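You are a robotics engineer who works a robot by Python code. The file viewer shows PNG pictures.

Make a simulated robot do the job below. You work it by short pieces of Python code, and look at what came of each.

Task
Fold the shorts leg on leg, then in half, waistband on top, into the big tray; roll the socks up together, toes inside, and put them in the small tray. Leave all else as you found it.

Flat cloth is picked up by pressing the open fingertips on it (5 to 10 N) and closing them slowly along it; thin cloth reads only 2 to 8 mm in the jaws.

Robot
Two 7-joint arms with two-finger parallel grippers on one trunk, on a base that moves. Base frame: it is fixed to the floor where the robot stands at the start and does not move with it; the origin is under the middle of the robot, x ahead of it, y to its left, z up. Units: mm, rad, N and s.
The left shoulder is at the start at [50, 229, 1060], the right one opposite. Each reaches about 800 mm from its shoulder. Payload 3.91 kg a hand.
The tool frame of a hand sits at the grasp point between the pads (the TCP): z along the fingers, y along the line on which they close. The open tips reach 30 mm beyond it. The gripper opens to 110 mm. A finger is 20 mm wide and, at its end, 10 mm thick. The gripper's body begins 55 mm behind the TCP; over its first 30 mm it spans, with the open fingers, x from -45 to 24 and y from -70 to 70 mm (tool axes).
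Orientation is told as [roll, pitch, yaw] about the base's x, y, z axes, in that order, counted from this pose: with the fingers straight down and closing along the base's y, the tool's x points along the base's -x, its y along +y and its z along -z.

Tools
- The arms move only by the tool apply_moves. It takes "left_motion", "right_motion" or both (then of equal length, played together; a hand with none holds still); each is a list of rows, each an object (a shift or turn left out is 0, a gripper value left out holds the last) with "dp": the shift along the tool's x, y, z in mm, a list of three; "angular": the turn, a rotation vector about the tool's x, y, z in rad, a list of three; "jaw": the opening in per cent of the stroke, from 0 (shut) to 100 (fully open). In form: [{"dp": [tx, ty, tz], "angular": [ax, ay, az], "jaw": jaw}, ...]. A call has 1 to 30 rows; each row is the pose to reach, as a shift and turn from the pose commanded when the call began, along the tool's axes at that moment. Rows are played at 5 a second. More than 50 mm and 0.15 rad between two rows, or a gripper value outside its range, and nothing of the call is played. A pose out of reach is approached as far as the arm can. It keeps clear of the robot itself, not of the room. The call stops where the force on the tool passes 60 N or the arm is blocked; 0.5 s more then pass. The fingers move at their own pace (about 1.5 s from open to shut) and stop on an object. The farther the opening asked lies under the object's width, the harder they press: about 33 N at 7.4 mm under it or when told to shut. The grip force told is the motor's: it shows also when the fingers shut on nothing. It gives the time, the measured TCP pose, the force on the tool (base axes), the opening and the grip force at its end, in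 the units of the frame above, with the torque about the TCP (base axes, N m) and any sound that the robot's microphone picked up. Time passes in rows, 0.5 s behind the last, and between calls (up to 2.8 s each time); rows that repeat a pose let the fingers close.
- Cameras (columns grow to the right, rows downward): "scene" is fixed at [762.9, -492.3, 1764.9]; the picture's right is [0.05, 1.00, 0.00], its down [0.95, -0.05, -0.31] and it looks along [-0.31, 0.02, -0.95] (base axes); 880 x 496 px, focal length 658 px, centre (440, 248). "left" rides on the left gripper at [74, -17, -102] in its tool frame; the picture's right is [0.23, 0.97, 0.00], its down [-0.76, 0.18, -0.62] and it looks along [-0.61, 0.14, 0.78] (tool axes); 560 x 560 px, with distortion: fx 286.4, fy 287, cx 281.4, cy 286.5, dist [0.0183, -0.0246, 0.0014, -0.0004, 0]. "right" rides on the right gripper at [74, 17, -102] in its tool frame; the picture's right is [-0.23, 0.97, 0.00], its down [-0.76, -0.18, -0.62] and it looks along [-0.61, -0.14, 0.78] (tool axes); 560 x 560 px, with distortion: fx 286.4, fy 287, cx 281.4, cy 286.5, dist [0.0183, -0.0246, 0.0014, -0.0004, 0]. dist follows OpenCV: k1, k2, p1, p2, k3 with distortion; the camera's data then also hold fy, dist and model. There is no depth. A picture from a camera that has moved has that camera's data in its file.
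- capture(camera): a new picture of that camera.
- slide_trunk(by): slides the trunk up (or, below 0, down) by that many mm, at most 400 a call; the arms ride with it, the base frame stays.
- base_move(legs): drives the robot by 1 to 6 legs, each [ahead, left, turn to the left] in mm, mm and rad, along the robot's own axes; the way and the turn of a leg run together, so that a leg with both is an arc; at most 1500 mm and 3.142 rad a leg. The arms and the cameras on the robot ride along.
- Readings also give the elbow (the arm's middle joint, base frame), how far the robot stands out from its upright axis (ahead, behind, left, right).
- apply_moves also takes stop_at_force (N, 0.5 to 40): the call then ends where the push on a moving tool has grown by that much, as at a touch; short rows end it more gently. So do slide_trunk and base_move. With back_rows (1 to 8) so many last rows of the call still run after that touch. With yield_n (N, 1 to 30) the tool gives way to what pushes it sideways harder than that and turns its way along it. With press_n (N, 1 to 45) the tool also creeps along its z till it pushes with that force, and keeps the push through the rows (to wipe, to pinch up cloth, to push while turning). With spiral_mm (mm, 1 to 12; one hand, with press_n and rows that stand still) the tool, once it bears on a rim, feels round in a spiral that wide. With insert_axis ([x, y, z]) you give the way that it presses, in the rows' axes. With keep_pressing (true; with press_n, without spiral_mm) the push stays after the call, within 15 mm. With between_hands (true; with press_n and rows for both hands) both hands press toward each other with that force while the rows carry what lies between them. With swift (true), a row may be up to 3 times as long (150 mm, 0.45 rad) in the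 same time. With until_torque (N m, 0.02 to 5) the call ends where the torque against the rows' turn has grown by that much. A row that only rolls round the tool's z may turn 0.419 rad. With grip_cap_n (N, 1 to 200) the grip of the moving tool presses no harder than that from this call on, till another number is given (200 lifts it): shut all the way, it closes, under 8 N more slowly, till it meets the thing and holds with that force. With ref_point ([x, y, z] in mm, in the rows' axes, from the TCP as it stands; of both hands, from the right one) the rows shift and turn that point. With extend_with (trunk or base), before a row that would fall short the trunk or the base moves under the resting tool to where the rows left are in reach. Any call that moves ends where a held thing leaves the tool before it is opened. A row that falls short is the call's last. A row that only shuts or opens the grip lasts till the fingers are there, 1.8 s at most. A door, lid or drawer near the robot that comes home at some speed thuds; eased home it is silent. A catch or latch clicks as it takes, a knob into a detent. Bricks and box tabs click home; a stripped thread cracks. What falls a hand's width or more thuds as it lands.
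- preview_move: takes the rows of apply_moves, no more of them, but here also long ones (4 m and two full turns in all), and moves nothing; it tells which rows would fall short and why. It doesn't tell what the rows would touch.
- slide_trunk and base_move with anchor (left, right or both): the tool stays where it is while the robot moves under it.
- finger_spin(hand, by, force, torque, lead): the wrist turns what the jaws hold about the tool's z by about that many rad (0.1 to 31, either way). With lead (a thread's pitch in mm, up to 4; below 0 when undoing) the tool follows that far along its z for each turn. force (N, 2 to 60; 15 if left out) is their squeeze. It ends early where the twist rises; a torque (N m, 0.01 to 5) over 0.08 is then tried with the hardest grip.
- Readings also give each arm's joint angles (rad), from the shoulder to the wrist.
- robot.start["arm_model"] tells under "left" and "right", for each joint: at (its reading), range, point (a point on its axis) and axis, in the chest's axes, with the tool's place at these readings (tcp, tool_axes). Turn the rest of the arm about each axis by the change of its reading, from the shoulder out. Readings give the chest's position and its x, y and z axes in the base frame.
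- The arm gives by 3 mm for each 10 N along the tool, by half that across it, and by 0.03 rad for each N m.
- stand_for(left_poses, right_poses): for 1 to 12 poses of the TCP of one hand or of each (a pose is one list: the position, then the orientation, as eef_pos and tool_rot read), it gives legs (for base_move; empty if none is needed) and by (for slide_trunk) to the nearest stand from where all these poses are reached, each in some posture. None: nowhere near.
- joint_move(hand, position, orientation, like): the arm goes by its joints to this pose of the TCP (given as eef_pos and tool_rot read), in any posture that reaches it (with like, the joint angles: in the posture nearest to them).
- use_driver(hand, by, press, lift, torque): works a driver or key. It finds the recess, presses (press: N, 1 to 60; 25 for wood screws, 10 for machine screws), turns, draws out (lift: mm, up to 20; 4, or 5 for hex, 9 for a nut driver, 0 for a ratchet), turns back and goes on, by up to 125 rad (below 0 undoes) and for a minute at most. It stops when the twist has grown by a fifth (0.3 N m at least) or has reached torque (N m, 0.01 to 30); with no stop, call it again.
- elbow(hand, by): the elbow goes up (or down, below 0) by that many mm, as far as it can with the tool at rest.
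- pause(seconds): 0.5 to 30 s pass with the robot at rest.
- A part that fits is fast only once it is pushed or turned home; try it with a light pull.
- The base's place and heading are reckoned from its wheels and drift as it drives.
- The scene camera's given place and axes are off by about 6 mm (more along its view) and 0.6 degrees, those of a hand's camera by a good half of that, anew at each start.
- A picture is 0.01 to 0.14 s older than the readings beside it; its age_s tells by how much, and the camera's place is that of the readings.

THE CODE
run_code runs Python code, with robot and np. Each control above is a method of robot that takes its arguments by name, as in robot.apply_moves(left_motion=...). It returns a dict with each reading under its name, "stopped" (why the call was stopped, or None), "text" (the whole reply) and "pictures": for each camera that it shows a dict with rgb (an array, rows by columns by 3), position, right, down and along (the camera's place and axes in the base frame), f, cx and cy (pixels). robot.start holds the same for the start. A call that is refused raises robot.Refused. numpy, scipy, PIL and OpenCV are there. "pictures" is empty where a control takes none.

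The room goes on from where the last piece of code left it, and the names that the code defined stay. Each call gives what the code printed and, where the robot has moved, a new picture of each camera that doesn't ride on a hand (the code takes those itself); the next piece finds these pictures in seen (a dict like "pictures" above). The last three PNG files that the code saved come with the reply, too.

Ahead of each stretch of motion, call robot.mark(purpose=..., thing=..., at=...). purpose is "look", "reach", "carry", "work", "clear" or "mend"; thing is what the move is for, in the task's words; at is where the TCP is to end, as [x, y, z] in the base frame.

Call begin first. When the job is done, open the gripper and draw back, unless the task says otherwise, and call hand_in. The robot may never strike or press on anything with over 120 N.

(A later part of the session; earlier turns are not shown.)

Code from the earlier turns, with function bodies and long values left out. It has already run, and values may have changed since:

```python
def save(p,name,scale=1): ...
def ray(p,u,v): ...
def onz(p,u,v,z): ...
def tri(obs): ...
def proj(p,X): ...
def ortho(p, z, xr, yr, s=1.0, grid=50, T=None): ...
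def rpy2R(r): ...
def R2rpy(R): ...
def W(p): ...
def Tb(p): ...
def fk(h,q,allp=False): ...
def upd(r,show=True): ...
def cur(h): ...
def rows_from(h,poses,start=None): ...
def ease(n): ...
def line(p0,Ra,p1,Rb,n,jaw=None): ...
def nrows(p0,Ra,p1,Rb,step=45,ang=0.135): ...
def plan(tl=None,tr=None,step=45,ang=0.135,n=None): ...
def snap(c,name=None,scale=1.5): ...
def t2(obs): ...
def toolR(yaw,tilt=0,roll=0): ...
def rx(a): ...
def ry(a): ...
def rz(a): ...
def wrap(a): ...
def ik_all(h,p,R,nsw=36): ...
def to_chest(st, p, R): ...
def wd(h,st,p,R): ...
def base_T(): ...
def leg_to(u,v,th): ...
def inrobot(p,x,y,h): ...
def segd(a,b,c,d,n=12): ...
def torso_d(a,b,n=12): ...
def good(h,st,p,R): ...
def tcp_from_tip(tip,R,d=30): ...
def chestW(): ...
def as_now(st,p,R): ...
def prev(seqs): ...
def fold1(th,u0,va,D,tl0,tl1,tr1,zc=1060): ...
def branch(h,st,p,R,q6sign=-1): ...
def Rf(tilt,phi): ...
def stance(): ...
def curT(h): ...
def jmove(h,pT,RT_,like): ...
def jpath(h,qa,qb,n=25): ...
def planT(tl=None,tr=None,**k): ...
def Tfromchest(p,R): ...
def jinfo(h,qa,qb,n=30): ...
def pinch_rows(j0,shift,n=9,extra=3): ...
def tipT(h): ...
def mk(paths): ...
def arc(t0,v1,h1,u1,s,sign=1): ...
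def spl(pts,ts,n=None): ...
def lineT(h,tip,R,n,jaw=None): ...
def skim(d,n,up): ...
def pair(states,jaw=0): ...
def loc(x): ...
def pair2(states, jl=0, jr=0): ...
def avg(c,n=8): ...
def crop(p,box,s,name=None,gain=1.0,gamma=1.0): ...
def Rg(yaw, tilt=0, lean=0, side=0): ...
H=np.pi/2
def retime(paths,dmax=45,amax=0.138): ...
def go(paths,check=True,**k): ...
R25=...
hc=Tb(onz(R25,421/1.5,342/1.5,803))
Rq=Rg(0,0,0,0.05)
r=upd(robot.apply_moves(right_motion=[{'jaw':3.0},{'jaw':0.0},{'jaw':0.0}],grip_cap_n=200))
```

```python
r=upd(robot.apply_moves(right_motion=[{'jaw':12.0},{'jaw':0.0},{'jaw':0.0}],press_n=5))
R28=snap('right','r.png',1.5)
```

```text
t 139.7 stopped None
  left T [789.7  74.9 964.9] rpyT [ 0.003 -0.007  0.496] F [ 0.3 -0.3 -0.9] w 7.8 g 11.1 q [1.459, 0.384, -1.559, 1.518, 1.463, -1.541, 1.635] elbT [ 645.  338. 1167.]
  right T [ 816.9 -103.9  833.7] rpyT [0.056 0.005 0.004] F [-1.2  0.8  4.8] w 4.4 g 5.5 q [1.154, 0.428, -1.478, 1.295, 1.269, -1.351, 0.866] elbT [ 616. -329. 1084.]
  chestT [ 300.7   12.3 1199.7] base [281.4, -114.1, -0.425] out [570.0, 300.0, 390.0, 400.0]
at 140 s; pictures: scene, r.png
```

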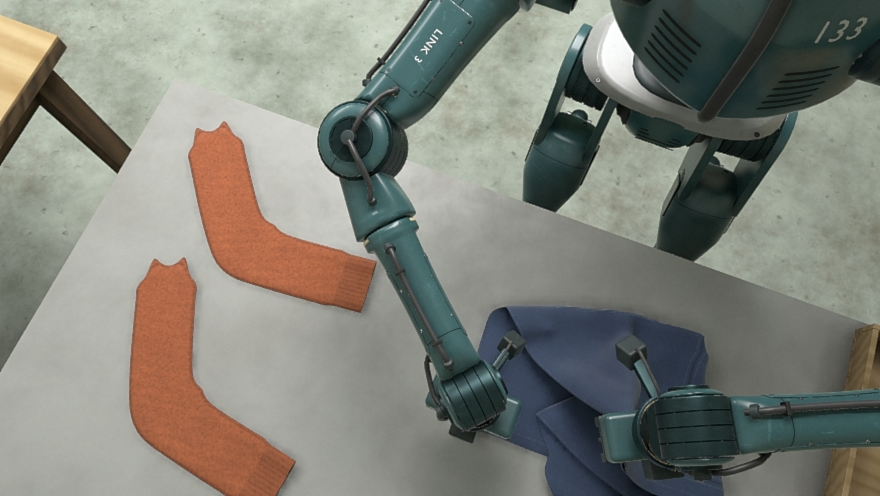

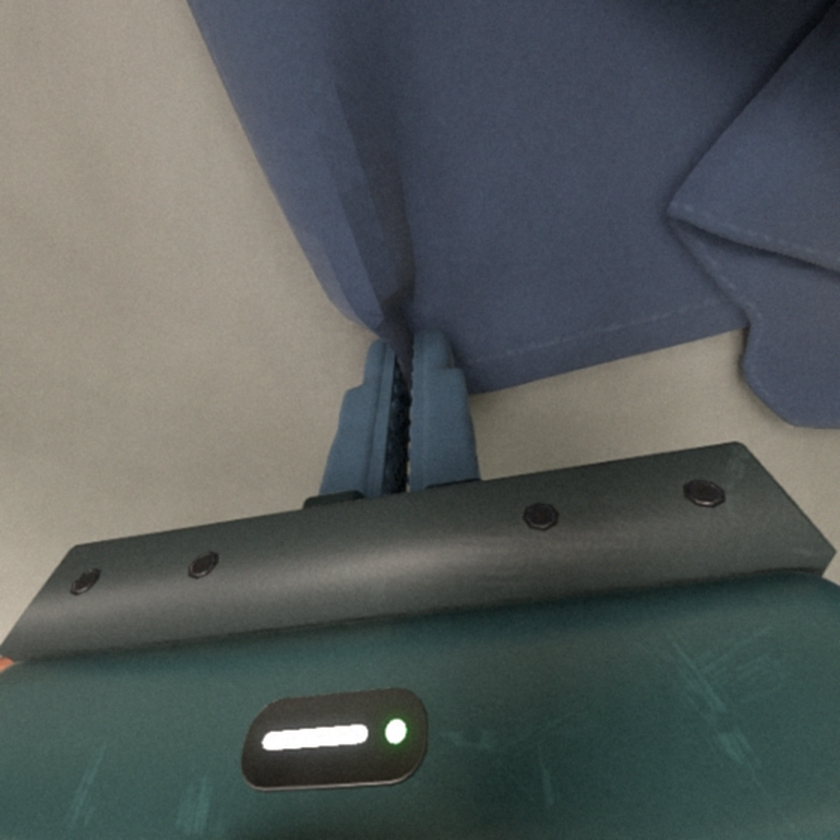

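```python
tl,_=tipT('left');tr,_=tipT('right')
A=spl([[*tr,0,0,0.05],[818,-115,900,-0.2,0.0,0.0],[850,-170,1080,-0.9,0.25,0],[930,-200,1250,-1.4,0.6,0],[1005,-205,1345,-H,0.85,0]],[0,4,11,18,24])
B=spl([[*tl,0.5,0],[790,95,960,0.65,0.0],[840,190,1050,1.1,0.25],[930,228,1140,1.45,0.6],[1005,230,1222,H,0.85]],[0,4,11,18,24])
print([round(np.linalg.norm(a[:3]-b[:3])) for a,b in zip(A,B)])
robot.mark(purpose='mend',thing='shorts: spread them out again',at=W([440,-205,840]).tolist())
r=go({'left':[(b[:3],Rg(b[3],0,b[4]),None) for b in B],'right':[(a[:3],Rg(a[3],0,a[4],a[5]),None) for a in A]})
S29=snap('scene');R29=snap('right','r.png',1.5);L29=snap('left','l.png',1.5)
```

```text
[218, 215, 216, 220, 231, 249, 272, 297, 322, 344, 361, 376, 390, 404, 417, 428, 437, 442, 445, 448, 450, 451, 452, 452]
t 145.0 stopped None
  left T [ 983.8  230.7 1240.7] rpyT [-0.852  0.004  1.567] F [-0.7 -1.5 -1. ] w 5.6 g 3.4 q [1.761, 0.593, -1.332, 1.265, 1.091, -1.271, 2.253] elbT [ 615.  397. 1255.]
  right T [ 980.  -204.1 1363.5] rpyT [ 0.854 -0.005 -1.576] F [-0.4  1.1 -0.5] w 4.2 g 5.1 q [1.909, 0.374, -1.101, 0.909, 1.035, -1.475, 2.014] elbT [ 625. -315. 1307.]
  chestT [ 301.2   12.1 1200. ] base [281.4, -114.1, -0.425] out [710.0, 300.0, 460.0, 400.0]
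at 148 s; pictures: scene, r.png, l.png
```

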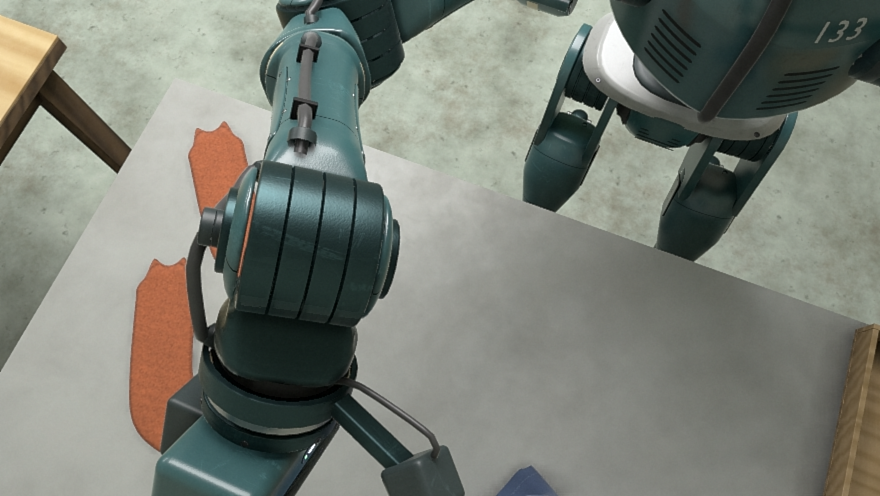

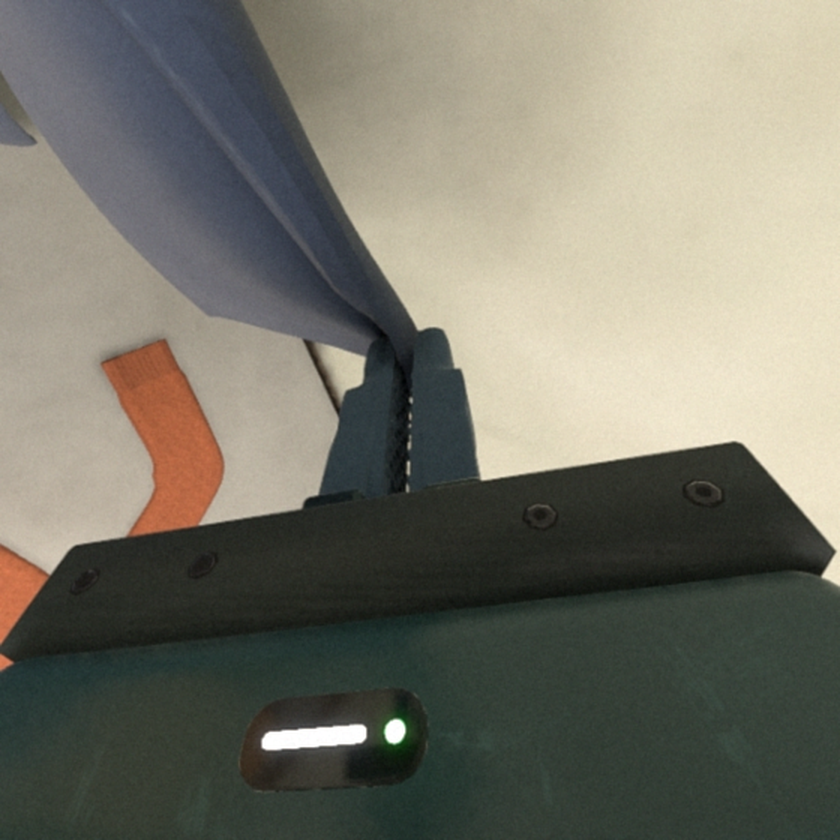

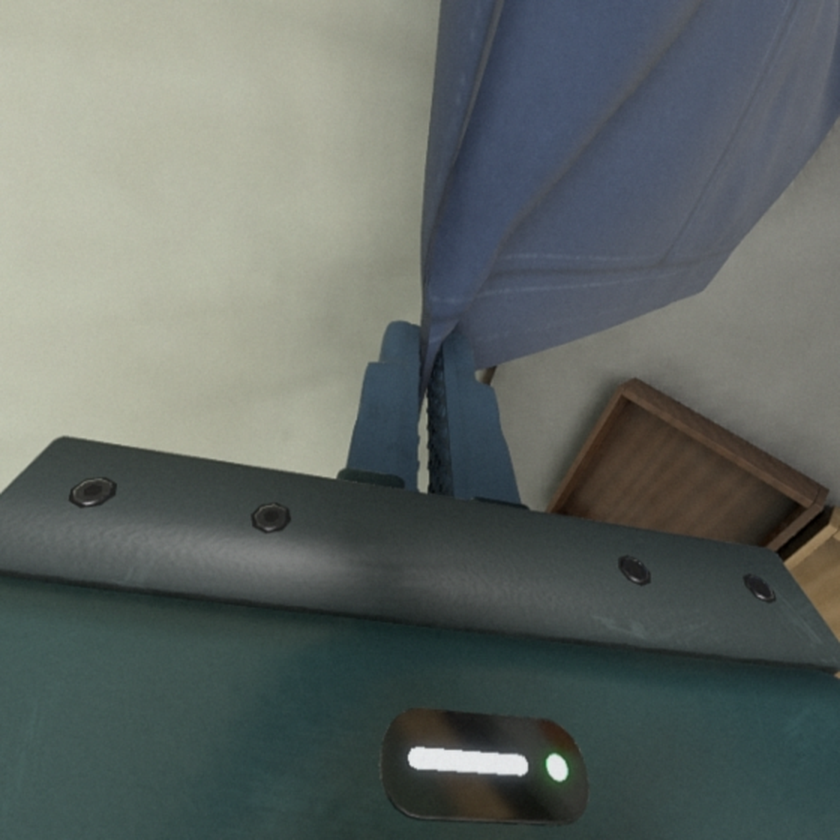

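```python
r=upd(robot.slide_trunk(by=78),False)
tl,_=tipT('left');tr,_=tipT('right');print(tl,tr)
D=spl([[0,0,0,0.85],[80,0,52,1.3]],[0,7])
r=go({'left':[(tl+d[:3],Rg(H,0,d[3]),None) for d in D],'right':[(tr+d[:3],Rg(-H,0,d[3]),None) for d in D]})
S30=snap('scene');R30=snap('right','r.png',1.5);L30=snap('left','l.png',1.5)
```

```text
[1006.81611304  231.13141407 1297.00066402] [1002.85825717 -204.84566079 1420.34586895]
t 153.0 stopped None
  left T [1057.4  230.7 1358.1] rpyT [-1.297 -0.002  1.571] F [-0.9 -1.4 -0.7] w 5.8 g 3.7 q [1.71, 0.525, -1.365, 1.119, 0.719, -0.831, 2.4] elbT [ 628.  378. 1321.]
  right T [1053.  -204.4 1481. ] rpyT [ 1.303 -0.002 -1.567] F [-1.3  0.7 -0.7] w 4.2 g 5.5 q [1.854, 0.328, -1.107, 0.796, 0.812, -0.956, 2.044] elbT [ 635. -301. 1370.]
  chestT [ 301.6   12.4 1277.9] base [281.4, -114.1, -0.425] out [790.0, 300.0, 440.0, 380.0]
at 156 s; pictures: scene, r.png, l.png
```

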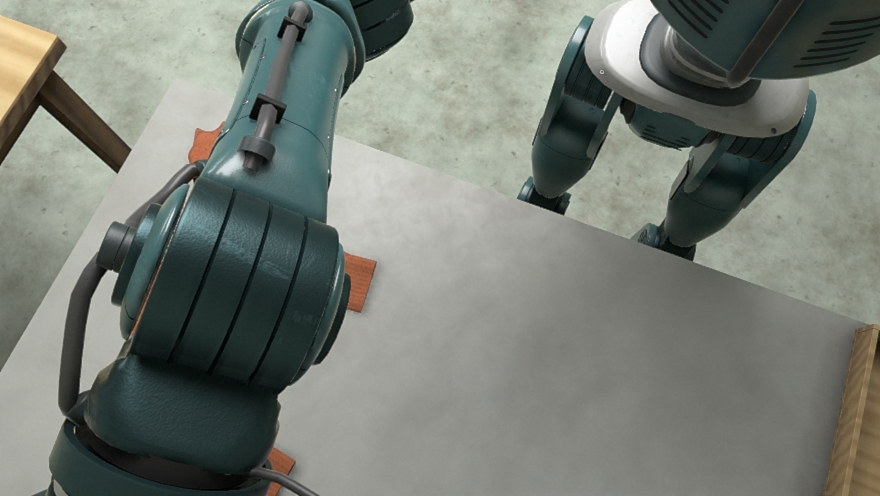

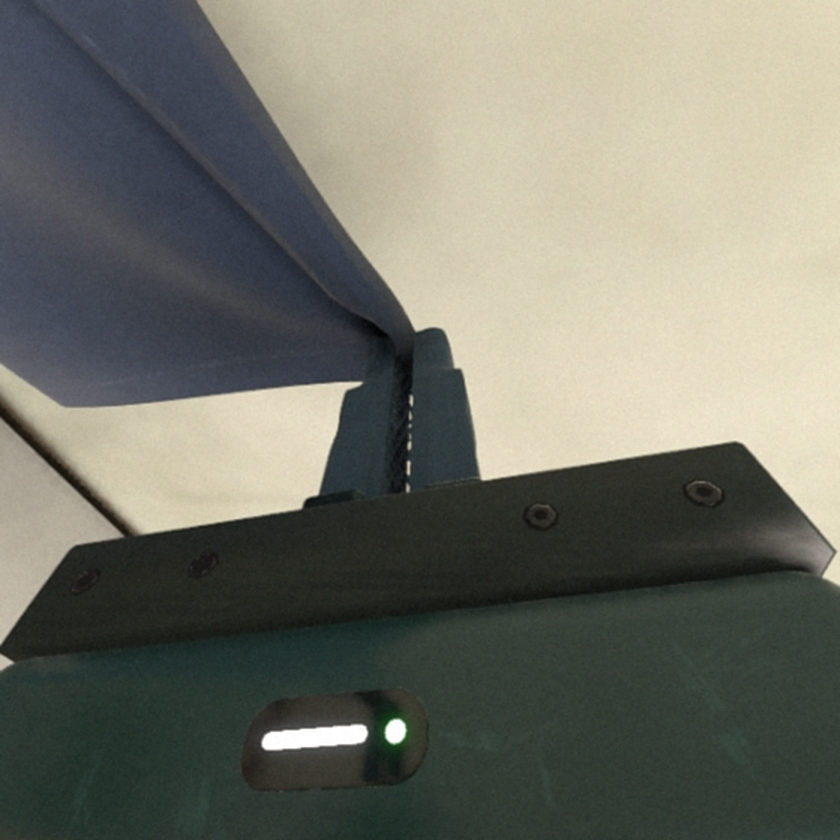

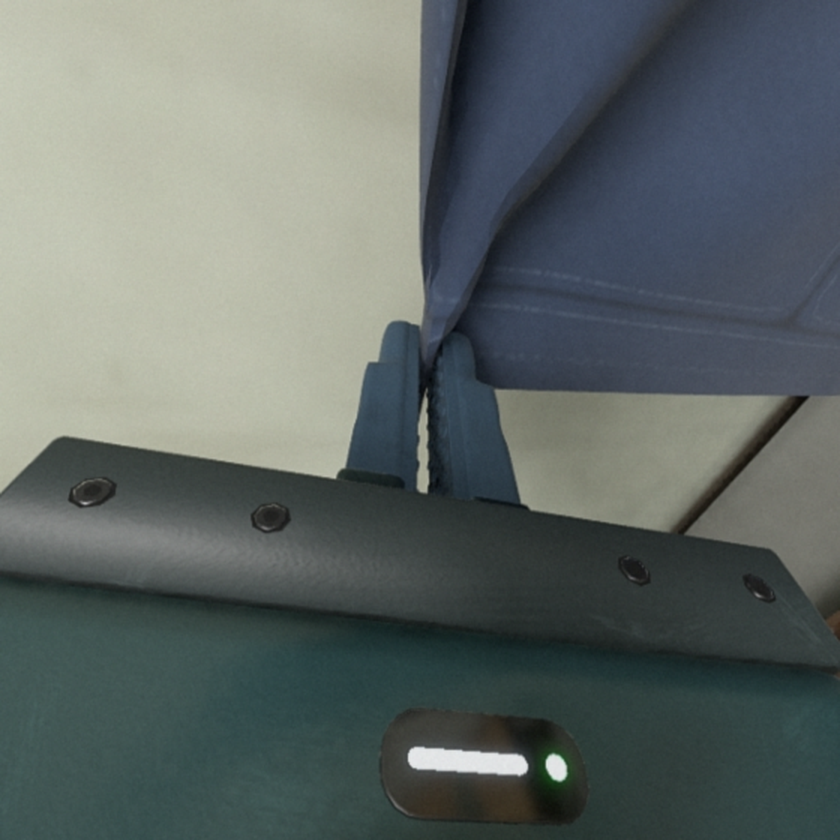

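```python
tl,_=tipT('left');tr,_=tipT('right');print(tl,tr)
D=spl([[0,0,0,1.3],[-40,0,-35,1.2],[-130,0,-170,0.95],[-215,0,-345,0.7]],[0,3,10,18])
r=go({'left':[(tl+d[:3],Rg(H,0,d[3]),None) for d in D],'right':[(tr+d[:3],Rg(-H,0,d[3]),None) for d in D]})
u0,v0,t0=base_T()
r=upd(robot.base_move(legs=[leg_to(u0-180,v0,0.0)]));print(base_T())
S31=snap('scene');R31=snap('right','r.png',1.5);L31=snap('left','l.png',1.5)
```

```text
[1086.31213319  230.74367083 1349.98836737] [1081.90054048 -204.28667402 1473.06180724]
t 161.9 stopped None
  left T [ 852.2  230.4 1027.6] rpyT [-0.702  0.002  1.571] F [-0.5 -0.8 -0.5] w 5.6 g 3.4 q [1.295, 0.899, -1.564, 1.883, 0.686, -1.1, 2.784] elbT [ 554.  470. 1221.]
  right T [ 847.5 -202.5 1151.8] rpyT [ 0.7   -0.    -1.574] F [-0.3  0.6 -0.5] w 4.2 g 4.5 q [1.37, 0.885, -1.258, 1.95, 0.911, -1.395, 2.604] elbT [ 558. -445. 1242.]
  chestT [ 301.5   12.5 1277.6] base [281.4, -114.1, -0.425] out [580.0, 300.0, 520.0, 520.0]
t 164.5 stopped None
  left T [ 674.6  232.9 1028.1] rpyT [-0.702  0.002  1.575] F [-0.2 -1.4 -1. ] w 5.6 g 3.6 q [1.295, 0.897, -1.564, 1.885, 0.684, -1.103, 2.786] elbT [ 377.  472. 1221.]
  right T [ 671.7 -199.8 1152.1] rpyT [ 0.7   -0.    -1.571] F [-0.5  0.6 -0.6] w 4.2 g 4.9 q [1.37, 0.885, -1.258, 1.951, 0.911, -1.395, 2.604] elbT [ 382. -444. 1242.]
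  chestT [ 125.    13.  1277.4] base [121.2, -39.5, -0.431] out [580.0, 300.0, 520.0, 520.0]
(np.float64(126.69262523887332), np.float64(14.09498882874328), np.float64(-0.005149635192106816))
at 165 s; pictures: scene, r.png, l.png
```

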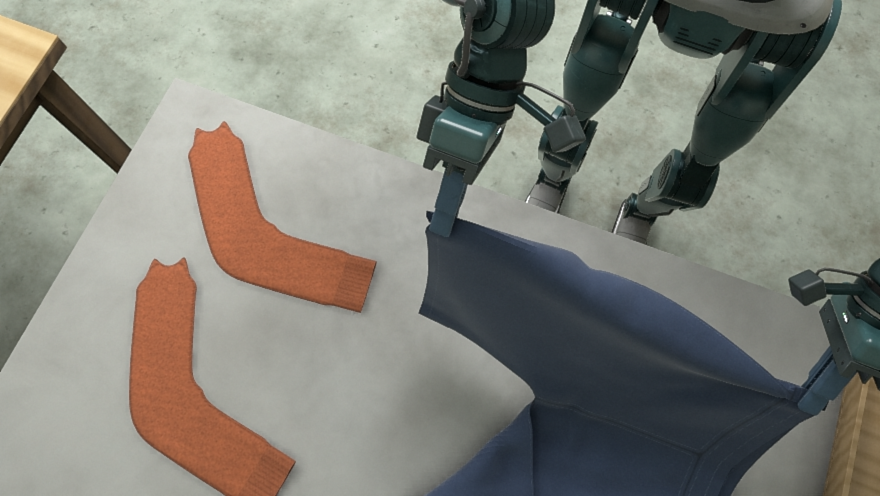

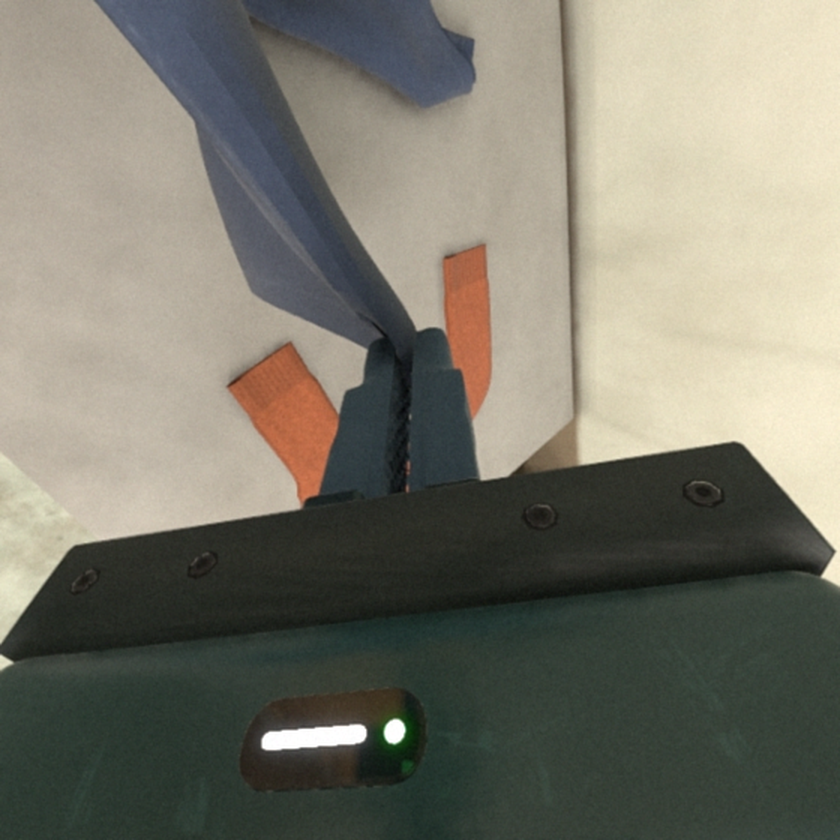

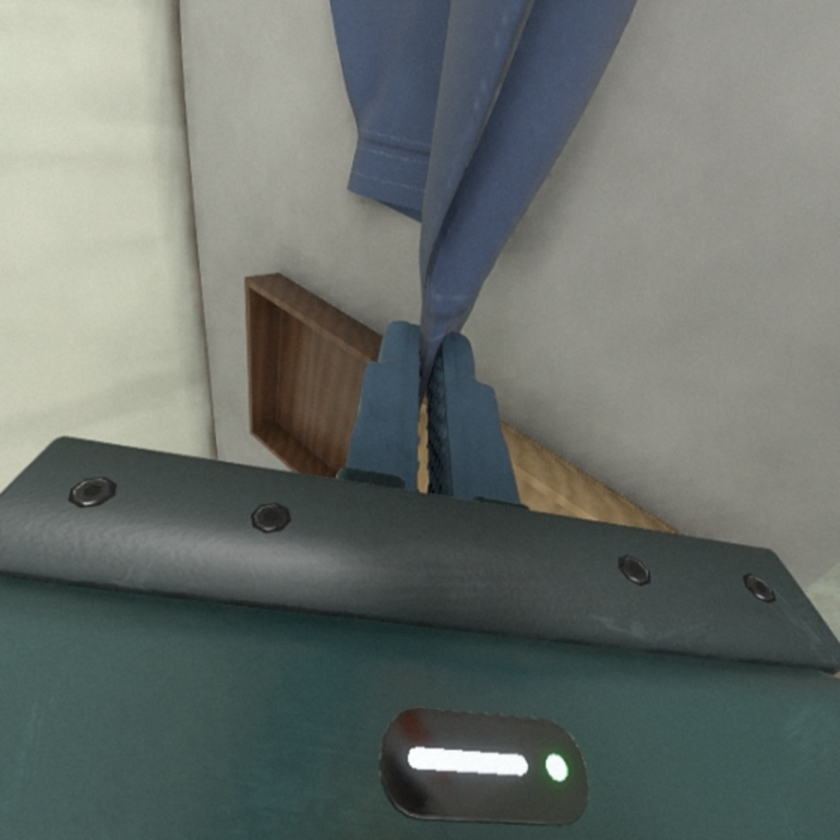

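```python
tl,_=tipT('left');tr,_=tipT('right');print(tl,tr)
print('table edge by right cam',Tb(onz(R31,2/1.5,452/1.5,800)).round(),Tb(onz(R31,88/1.5,536/1.5,800)).round())
A=spl([[*tr,-H,0.7],[560,-200,985,-H-0.05,0.65],[485,-200,880,-H-0.12,0.6],[462,-200,850,-H-0.15,0.6],[448,-200,814,-H-0.15,0.6]],[0,7,12,15,18])
B=spl([[*tl,H,0.7],[600,236,915,H-0.08,0.55],[548,239,868,H-0.15,0.45],[532,240,848,H-0.15,0.45],[518,240,820,H-0.15,0.45]],[0,7,12,15,18])
print([round(np.linalg.norm(a[:3]-b[:3])) for a,b in zip(A,B)])
r=go({'left':[(b[:3],Rg(b[3],0,b[4]),None) for b in B],'right':[(a[:3],Rg(a[3],0,a[4]),None) for a in A]})
S32=snap('scene');R32=snap('right','r.png',1.5);L32=snap('left','l.png',1.5)
```

```text
[ 693.92822722  232.8851619  1005.19347912] [ 691.03850566 -199.76673651 1129.15473438]
table edge by right cam [ 494. -271.  800.] [ 491. -376.  800.]
[449, 448, 447, 446, 445, 444, 443, 443, 442, 442, 443, 444, 444, 445, 446, 446, 446, 446]
t 169.4 stopped None
  left T [505.1 240.2 847.8] rpyT [-0.445 -0.068  1.431] F [ 0.4 -0.8 -0.5] w 5.6 g 3.9 q [0.777, 0.983, -1.587, 2.023, 0.361, -1.068, 2.817] elbT [ 308.  489. 1142.]
  right T [ 430.3 -200.2  838.9] rpyT [ 0.597  0.087 -1.691] F [0.1 0.5 0.5] w 4.2 g 5.0 q [-0.138, 0.867, -0.841, 2.176, -0.141, -1.108, 2.902] elbT [ 158. -443. 1066.]
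  chestT [ 124.9   13.  1277. ] base [121.1, -39.5, -0.431] out [410.0, 300.0, 540.0, 530.0]
at 170 s; pictures: scene, r.png, l.png
```

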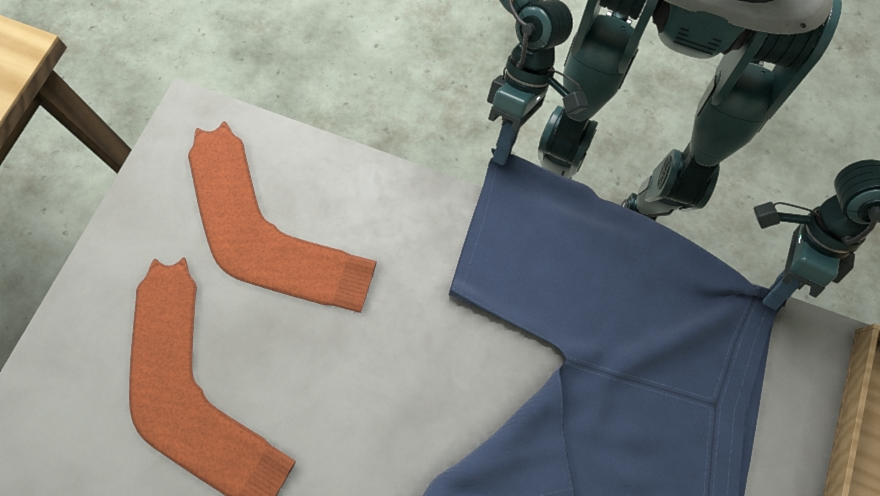

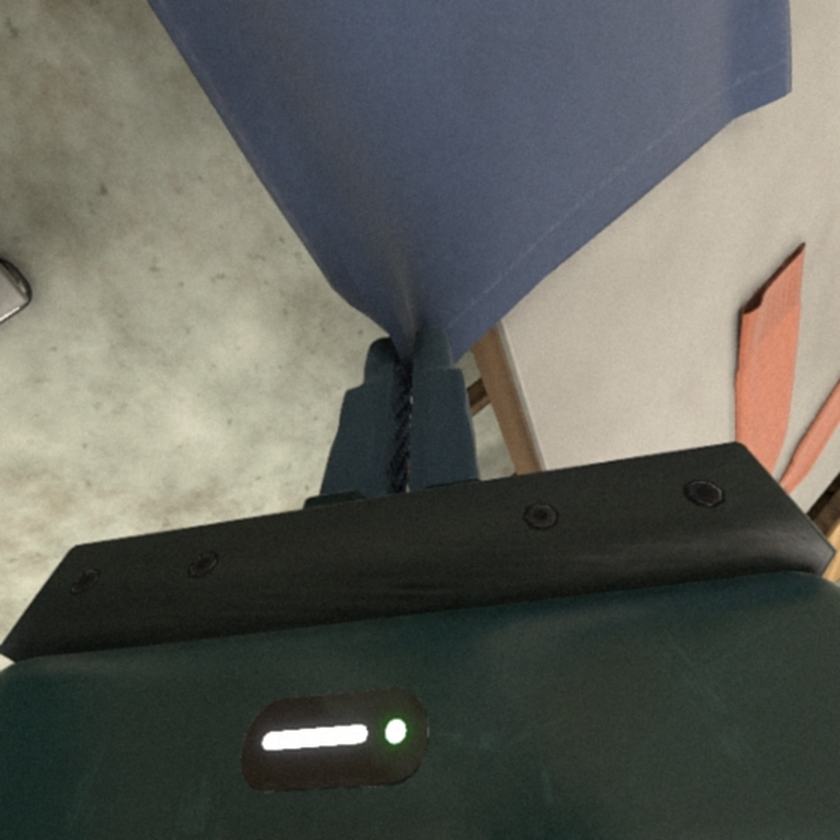

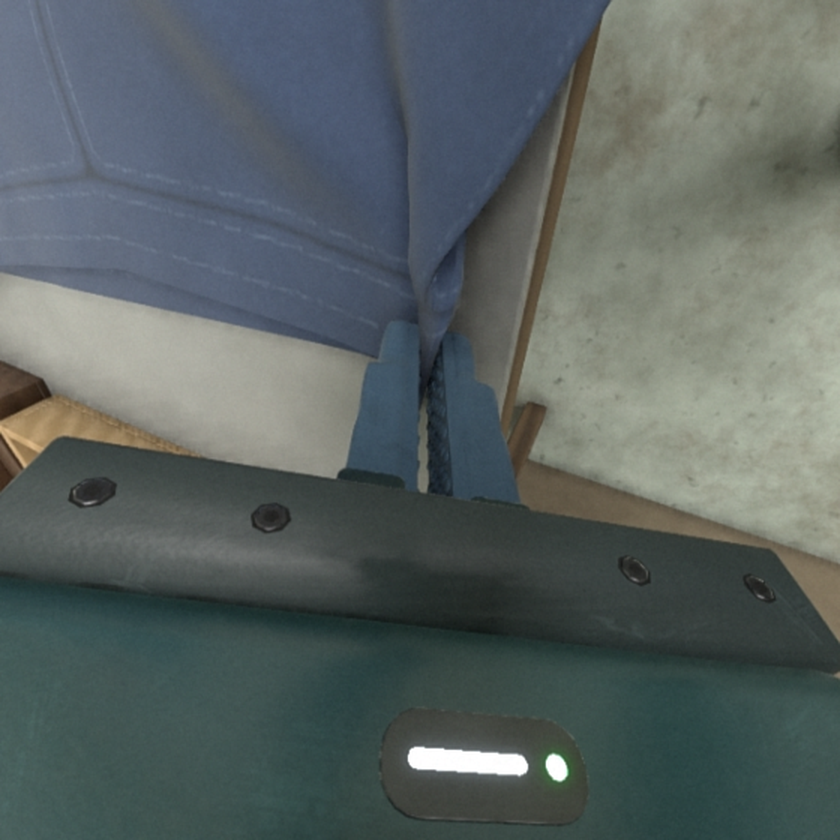

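```python
ortho(avg('scene',3),803,(380,960),(-300,340),2.2,20,T=W).save('o1.png')
```

```text
Traceback (most recent call last):
  File "code68", line 2, in <module>
    ortho(avg('scene',3),803,(380,960),(-300,340),2.2,20,T=W).save('o1.png')
    ~~~~~^^^^^^^^^^^^^^^^^^^^^^^^^^^^^^^^^^^^^^^^^^^^^^^^^^^^
  File "code3", line 11, in ortho
    im=Image.fromarray(im);d=ImageDraw.Draw(im,'RGBA')
TypeError: Cannot handle this data type: (1, 1, 3), <f8
at 170 s; pictures: none, as the robot has not moved
```

```python
def avg(c,n=6,gain=1.0):
    ps=[snap(c) for _ in range(n)];p=dict(ps[0]);p['rgb']=np.clip(gain*np.mean([q['rgb'].astype(float) for q in ps],0),0,255).astype(np.uint8);return p
S32=avg('scene',3,1.4)
ortho(S32,803,(380,960),(-300,340),2.2,20,T=W).save('o1.png')
```

```text
at 170 s; pictures: o1.png
```

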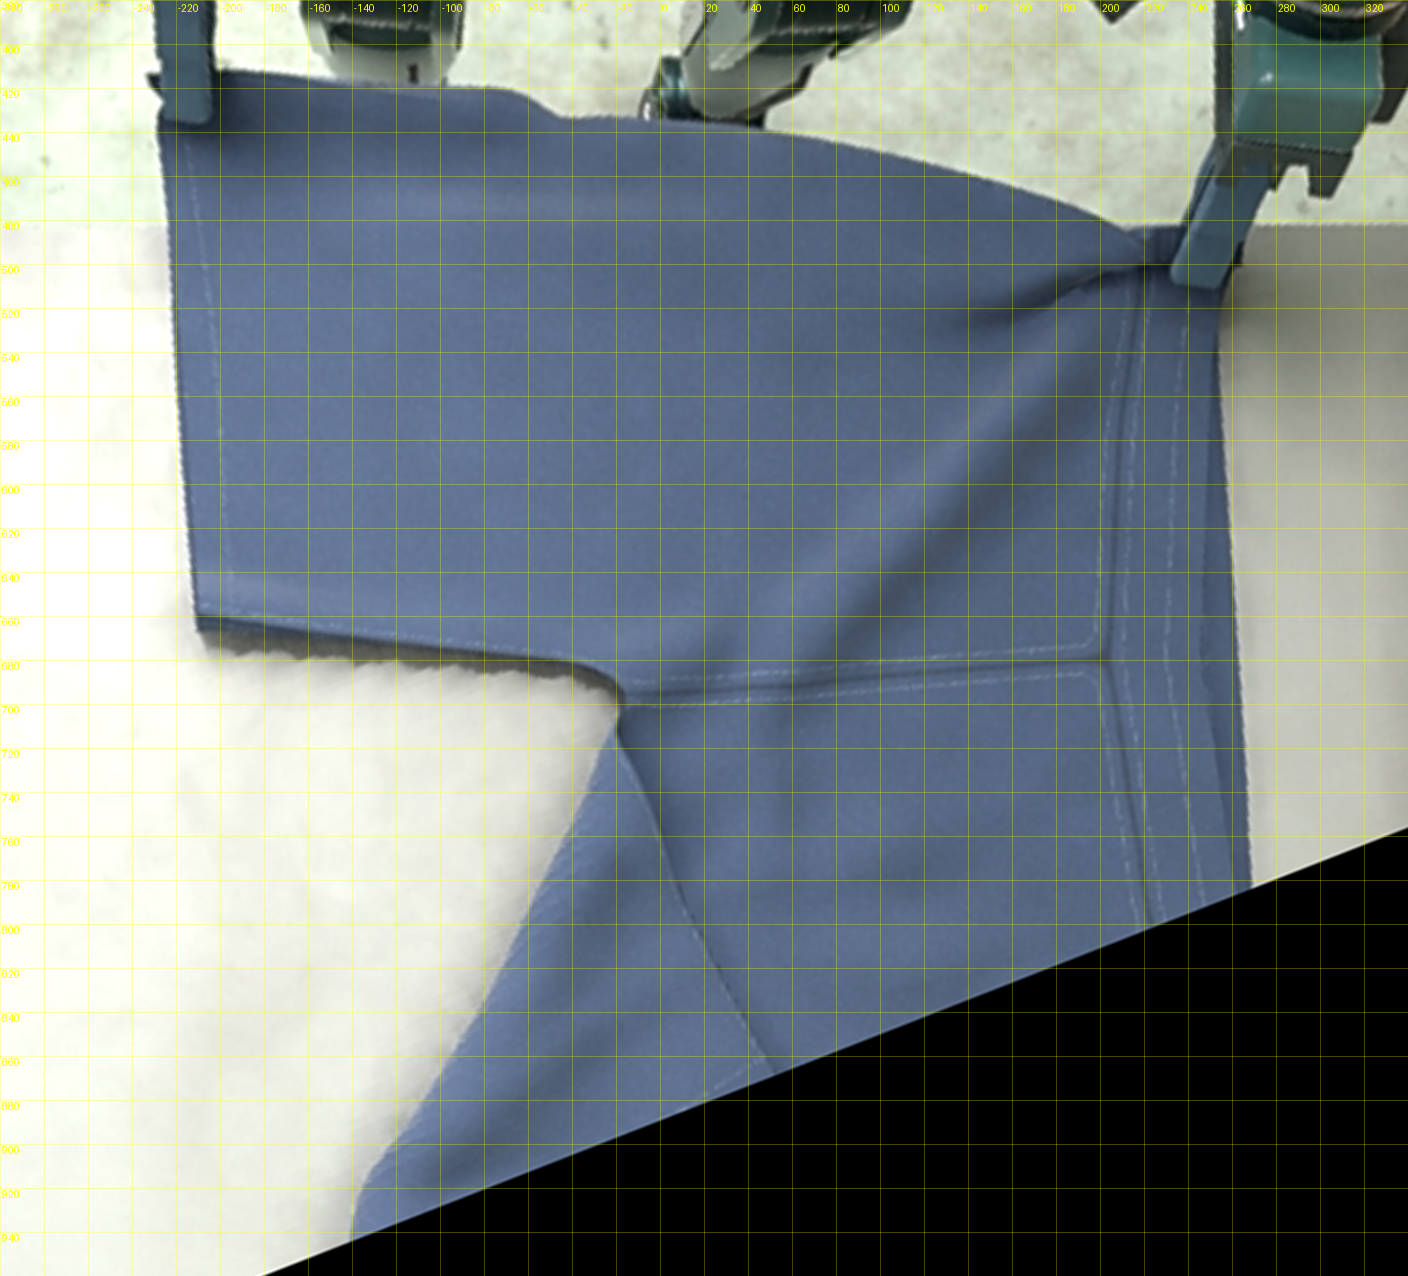

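```python
tl,_=tipT('left');tr,_=tipT('right')
A=spl([[*tr,-H-0.15,0.6],[*(tr+[0,0,3]),-H-0.15,0.6],[*(tr+[-22,0,42]),-H-0.05,0.55],[540,-170,1030,-0.8,0.4],[700,-120,1140,0,0.3]],[0,3,6,13,20])
B=spl([[*tl,H-0.15,0.45],[*(tl+[0,0,5]),H-0.15,0.45],[*(tl+[-15,0,48]),H-0.15,0.45],[560,245,1030,H-0.1,0.25],[640,250,1140,H,0.0]],[0,3,6,13,20])
jw=[20,35,42]+[42]*17
robot.mark(purpose='clear',thing='shorts',at=W([690,-120,1170]).tolist())
r=go({'left':[(b[:3],Rg(b[3],0,b[4]),j) for b,j in zip(B,jw)],'right':[(a[:3],Rg(a[3],0,a[4]),j) for a,j in zip(A,jw)]})
S33=snap('scene','s0.png',1)
u0,v0,t0=base_T()
robot.mark(purpose='reach',thing='shorts, far leg corners',at=W([880,-120,990]).tolist())
r=upd(robot.base_move(legs=[leg_to(310,v0+15,0.0)]),False);print(r['stopped'],base_T())
r=upd(robot.slide_trunk(by=-190))
R33=snap('right','r.png',2);L33=snap('left','l.png',1.5)
```

```text
t 174.5 stopped None
  left T [ 639.7  250.6 1169.6] rpyT [0.004 0.    1.574] F [-0.1 -0.5 -0.3] w 46.1 g 0.2 q [1.553, 0.738, -1.285, 1.506, 1.541, -1.845, 2.34] elbT [ 418.  437. 1279.]
  right T [ 692.4 -119.3 1167.4] rpyT [-0.004 -0.299 -0.003] F [-0.5  0.3  0.2] w 46.6 g 0.0 q [1.405, 0.449, -1.089, 1.48, 1.121, -1.78, 0.883] elbT [ 459. -334. 1240.]
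  chestT [ 124.7   13.  1277.9] base [121.1, -39.5, -0.431] out [600.0, 300.0, 490.0, 420.0]
None (np.float64(302.90788558544017), np.float64(26.496279930546645), np.float64(0.009850364807893197))
t 179.8 stopped None
  left T [822.3 270.8 980.5] rpyT [0.002 0.    1.581] F [ 0.2 -0.2 -0.4] w 46.1 g 0.1 q [1.553, 0.738, -1.286, 1.508, 1.541, -1.843, 2.34] elbT [ 599.  455. 1091.]
  right T [877.1 -99.4 978.8] rpyT [-0.001 -0.3    0.002] F [-0.5  0.3  0.5] w 46.6 g 0.0 q [1.401, 0.45, -1.084, 1.484, 1.117, -1.782, 0.885] elbT [ 645. -317. 1050.]
  chestT [ 308.8   29.6 1089. ] base [287.2, -101.1, -0.416] out [600.0, 300.0, 490.0, 420.0]
at 180 s; pictures: scene, s0.png, r.png, l.png
```

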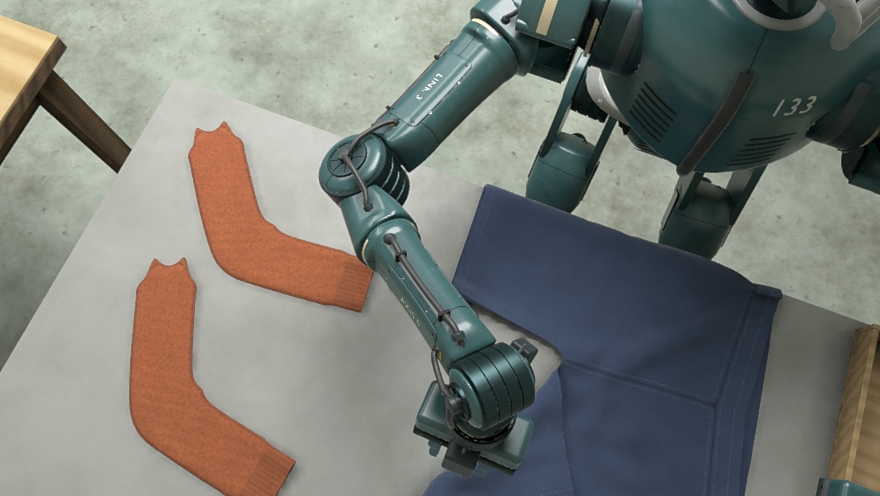

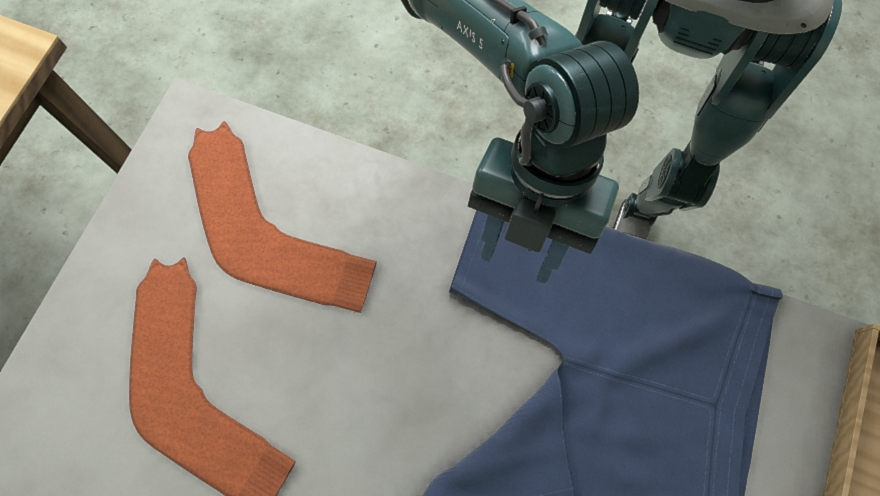

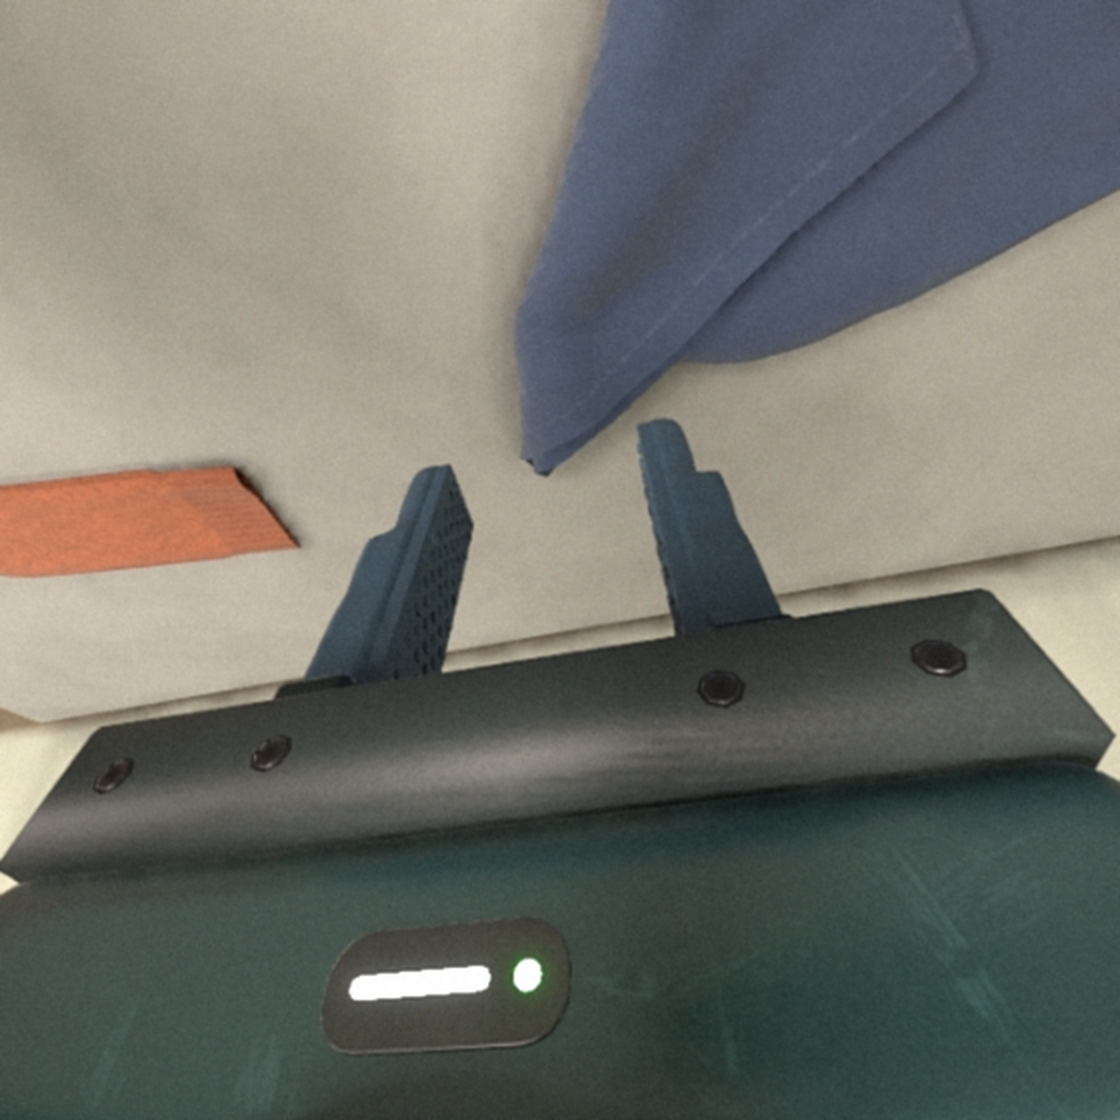

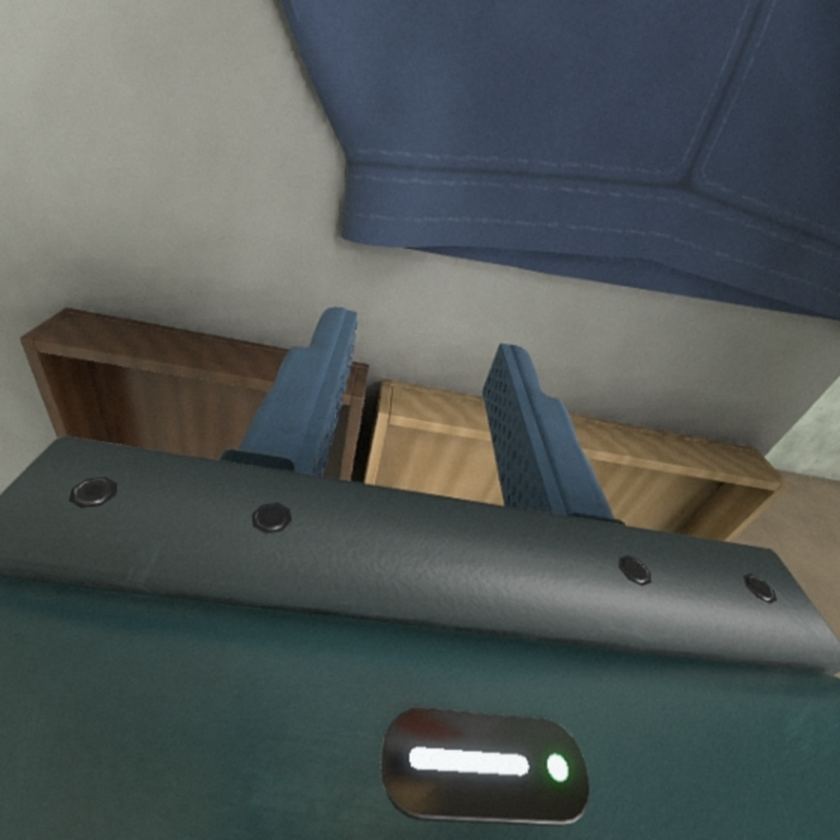

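```python
R33=avg('right',6,1.5);L33=avg('left',4,1.5)
ortho(R33,805,(800,1120),(-260,200),3,20,T=W).save('o1.png')
ortho(L33,805,(560,1000),(100,420),3,20,T=W).save('o2.png')
crop(R33,(220,120,400,260),7,'a.png',1.1)
```

```text
at 180 s; pictures: o1.png, o2.png, a.png
```

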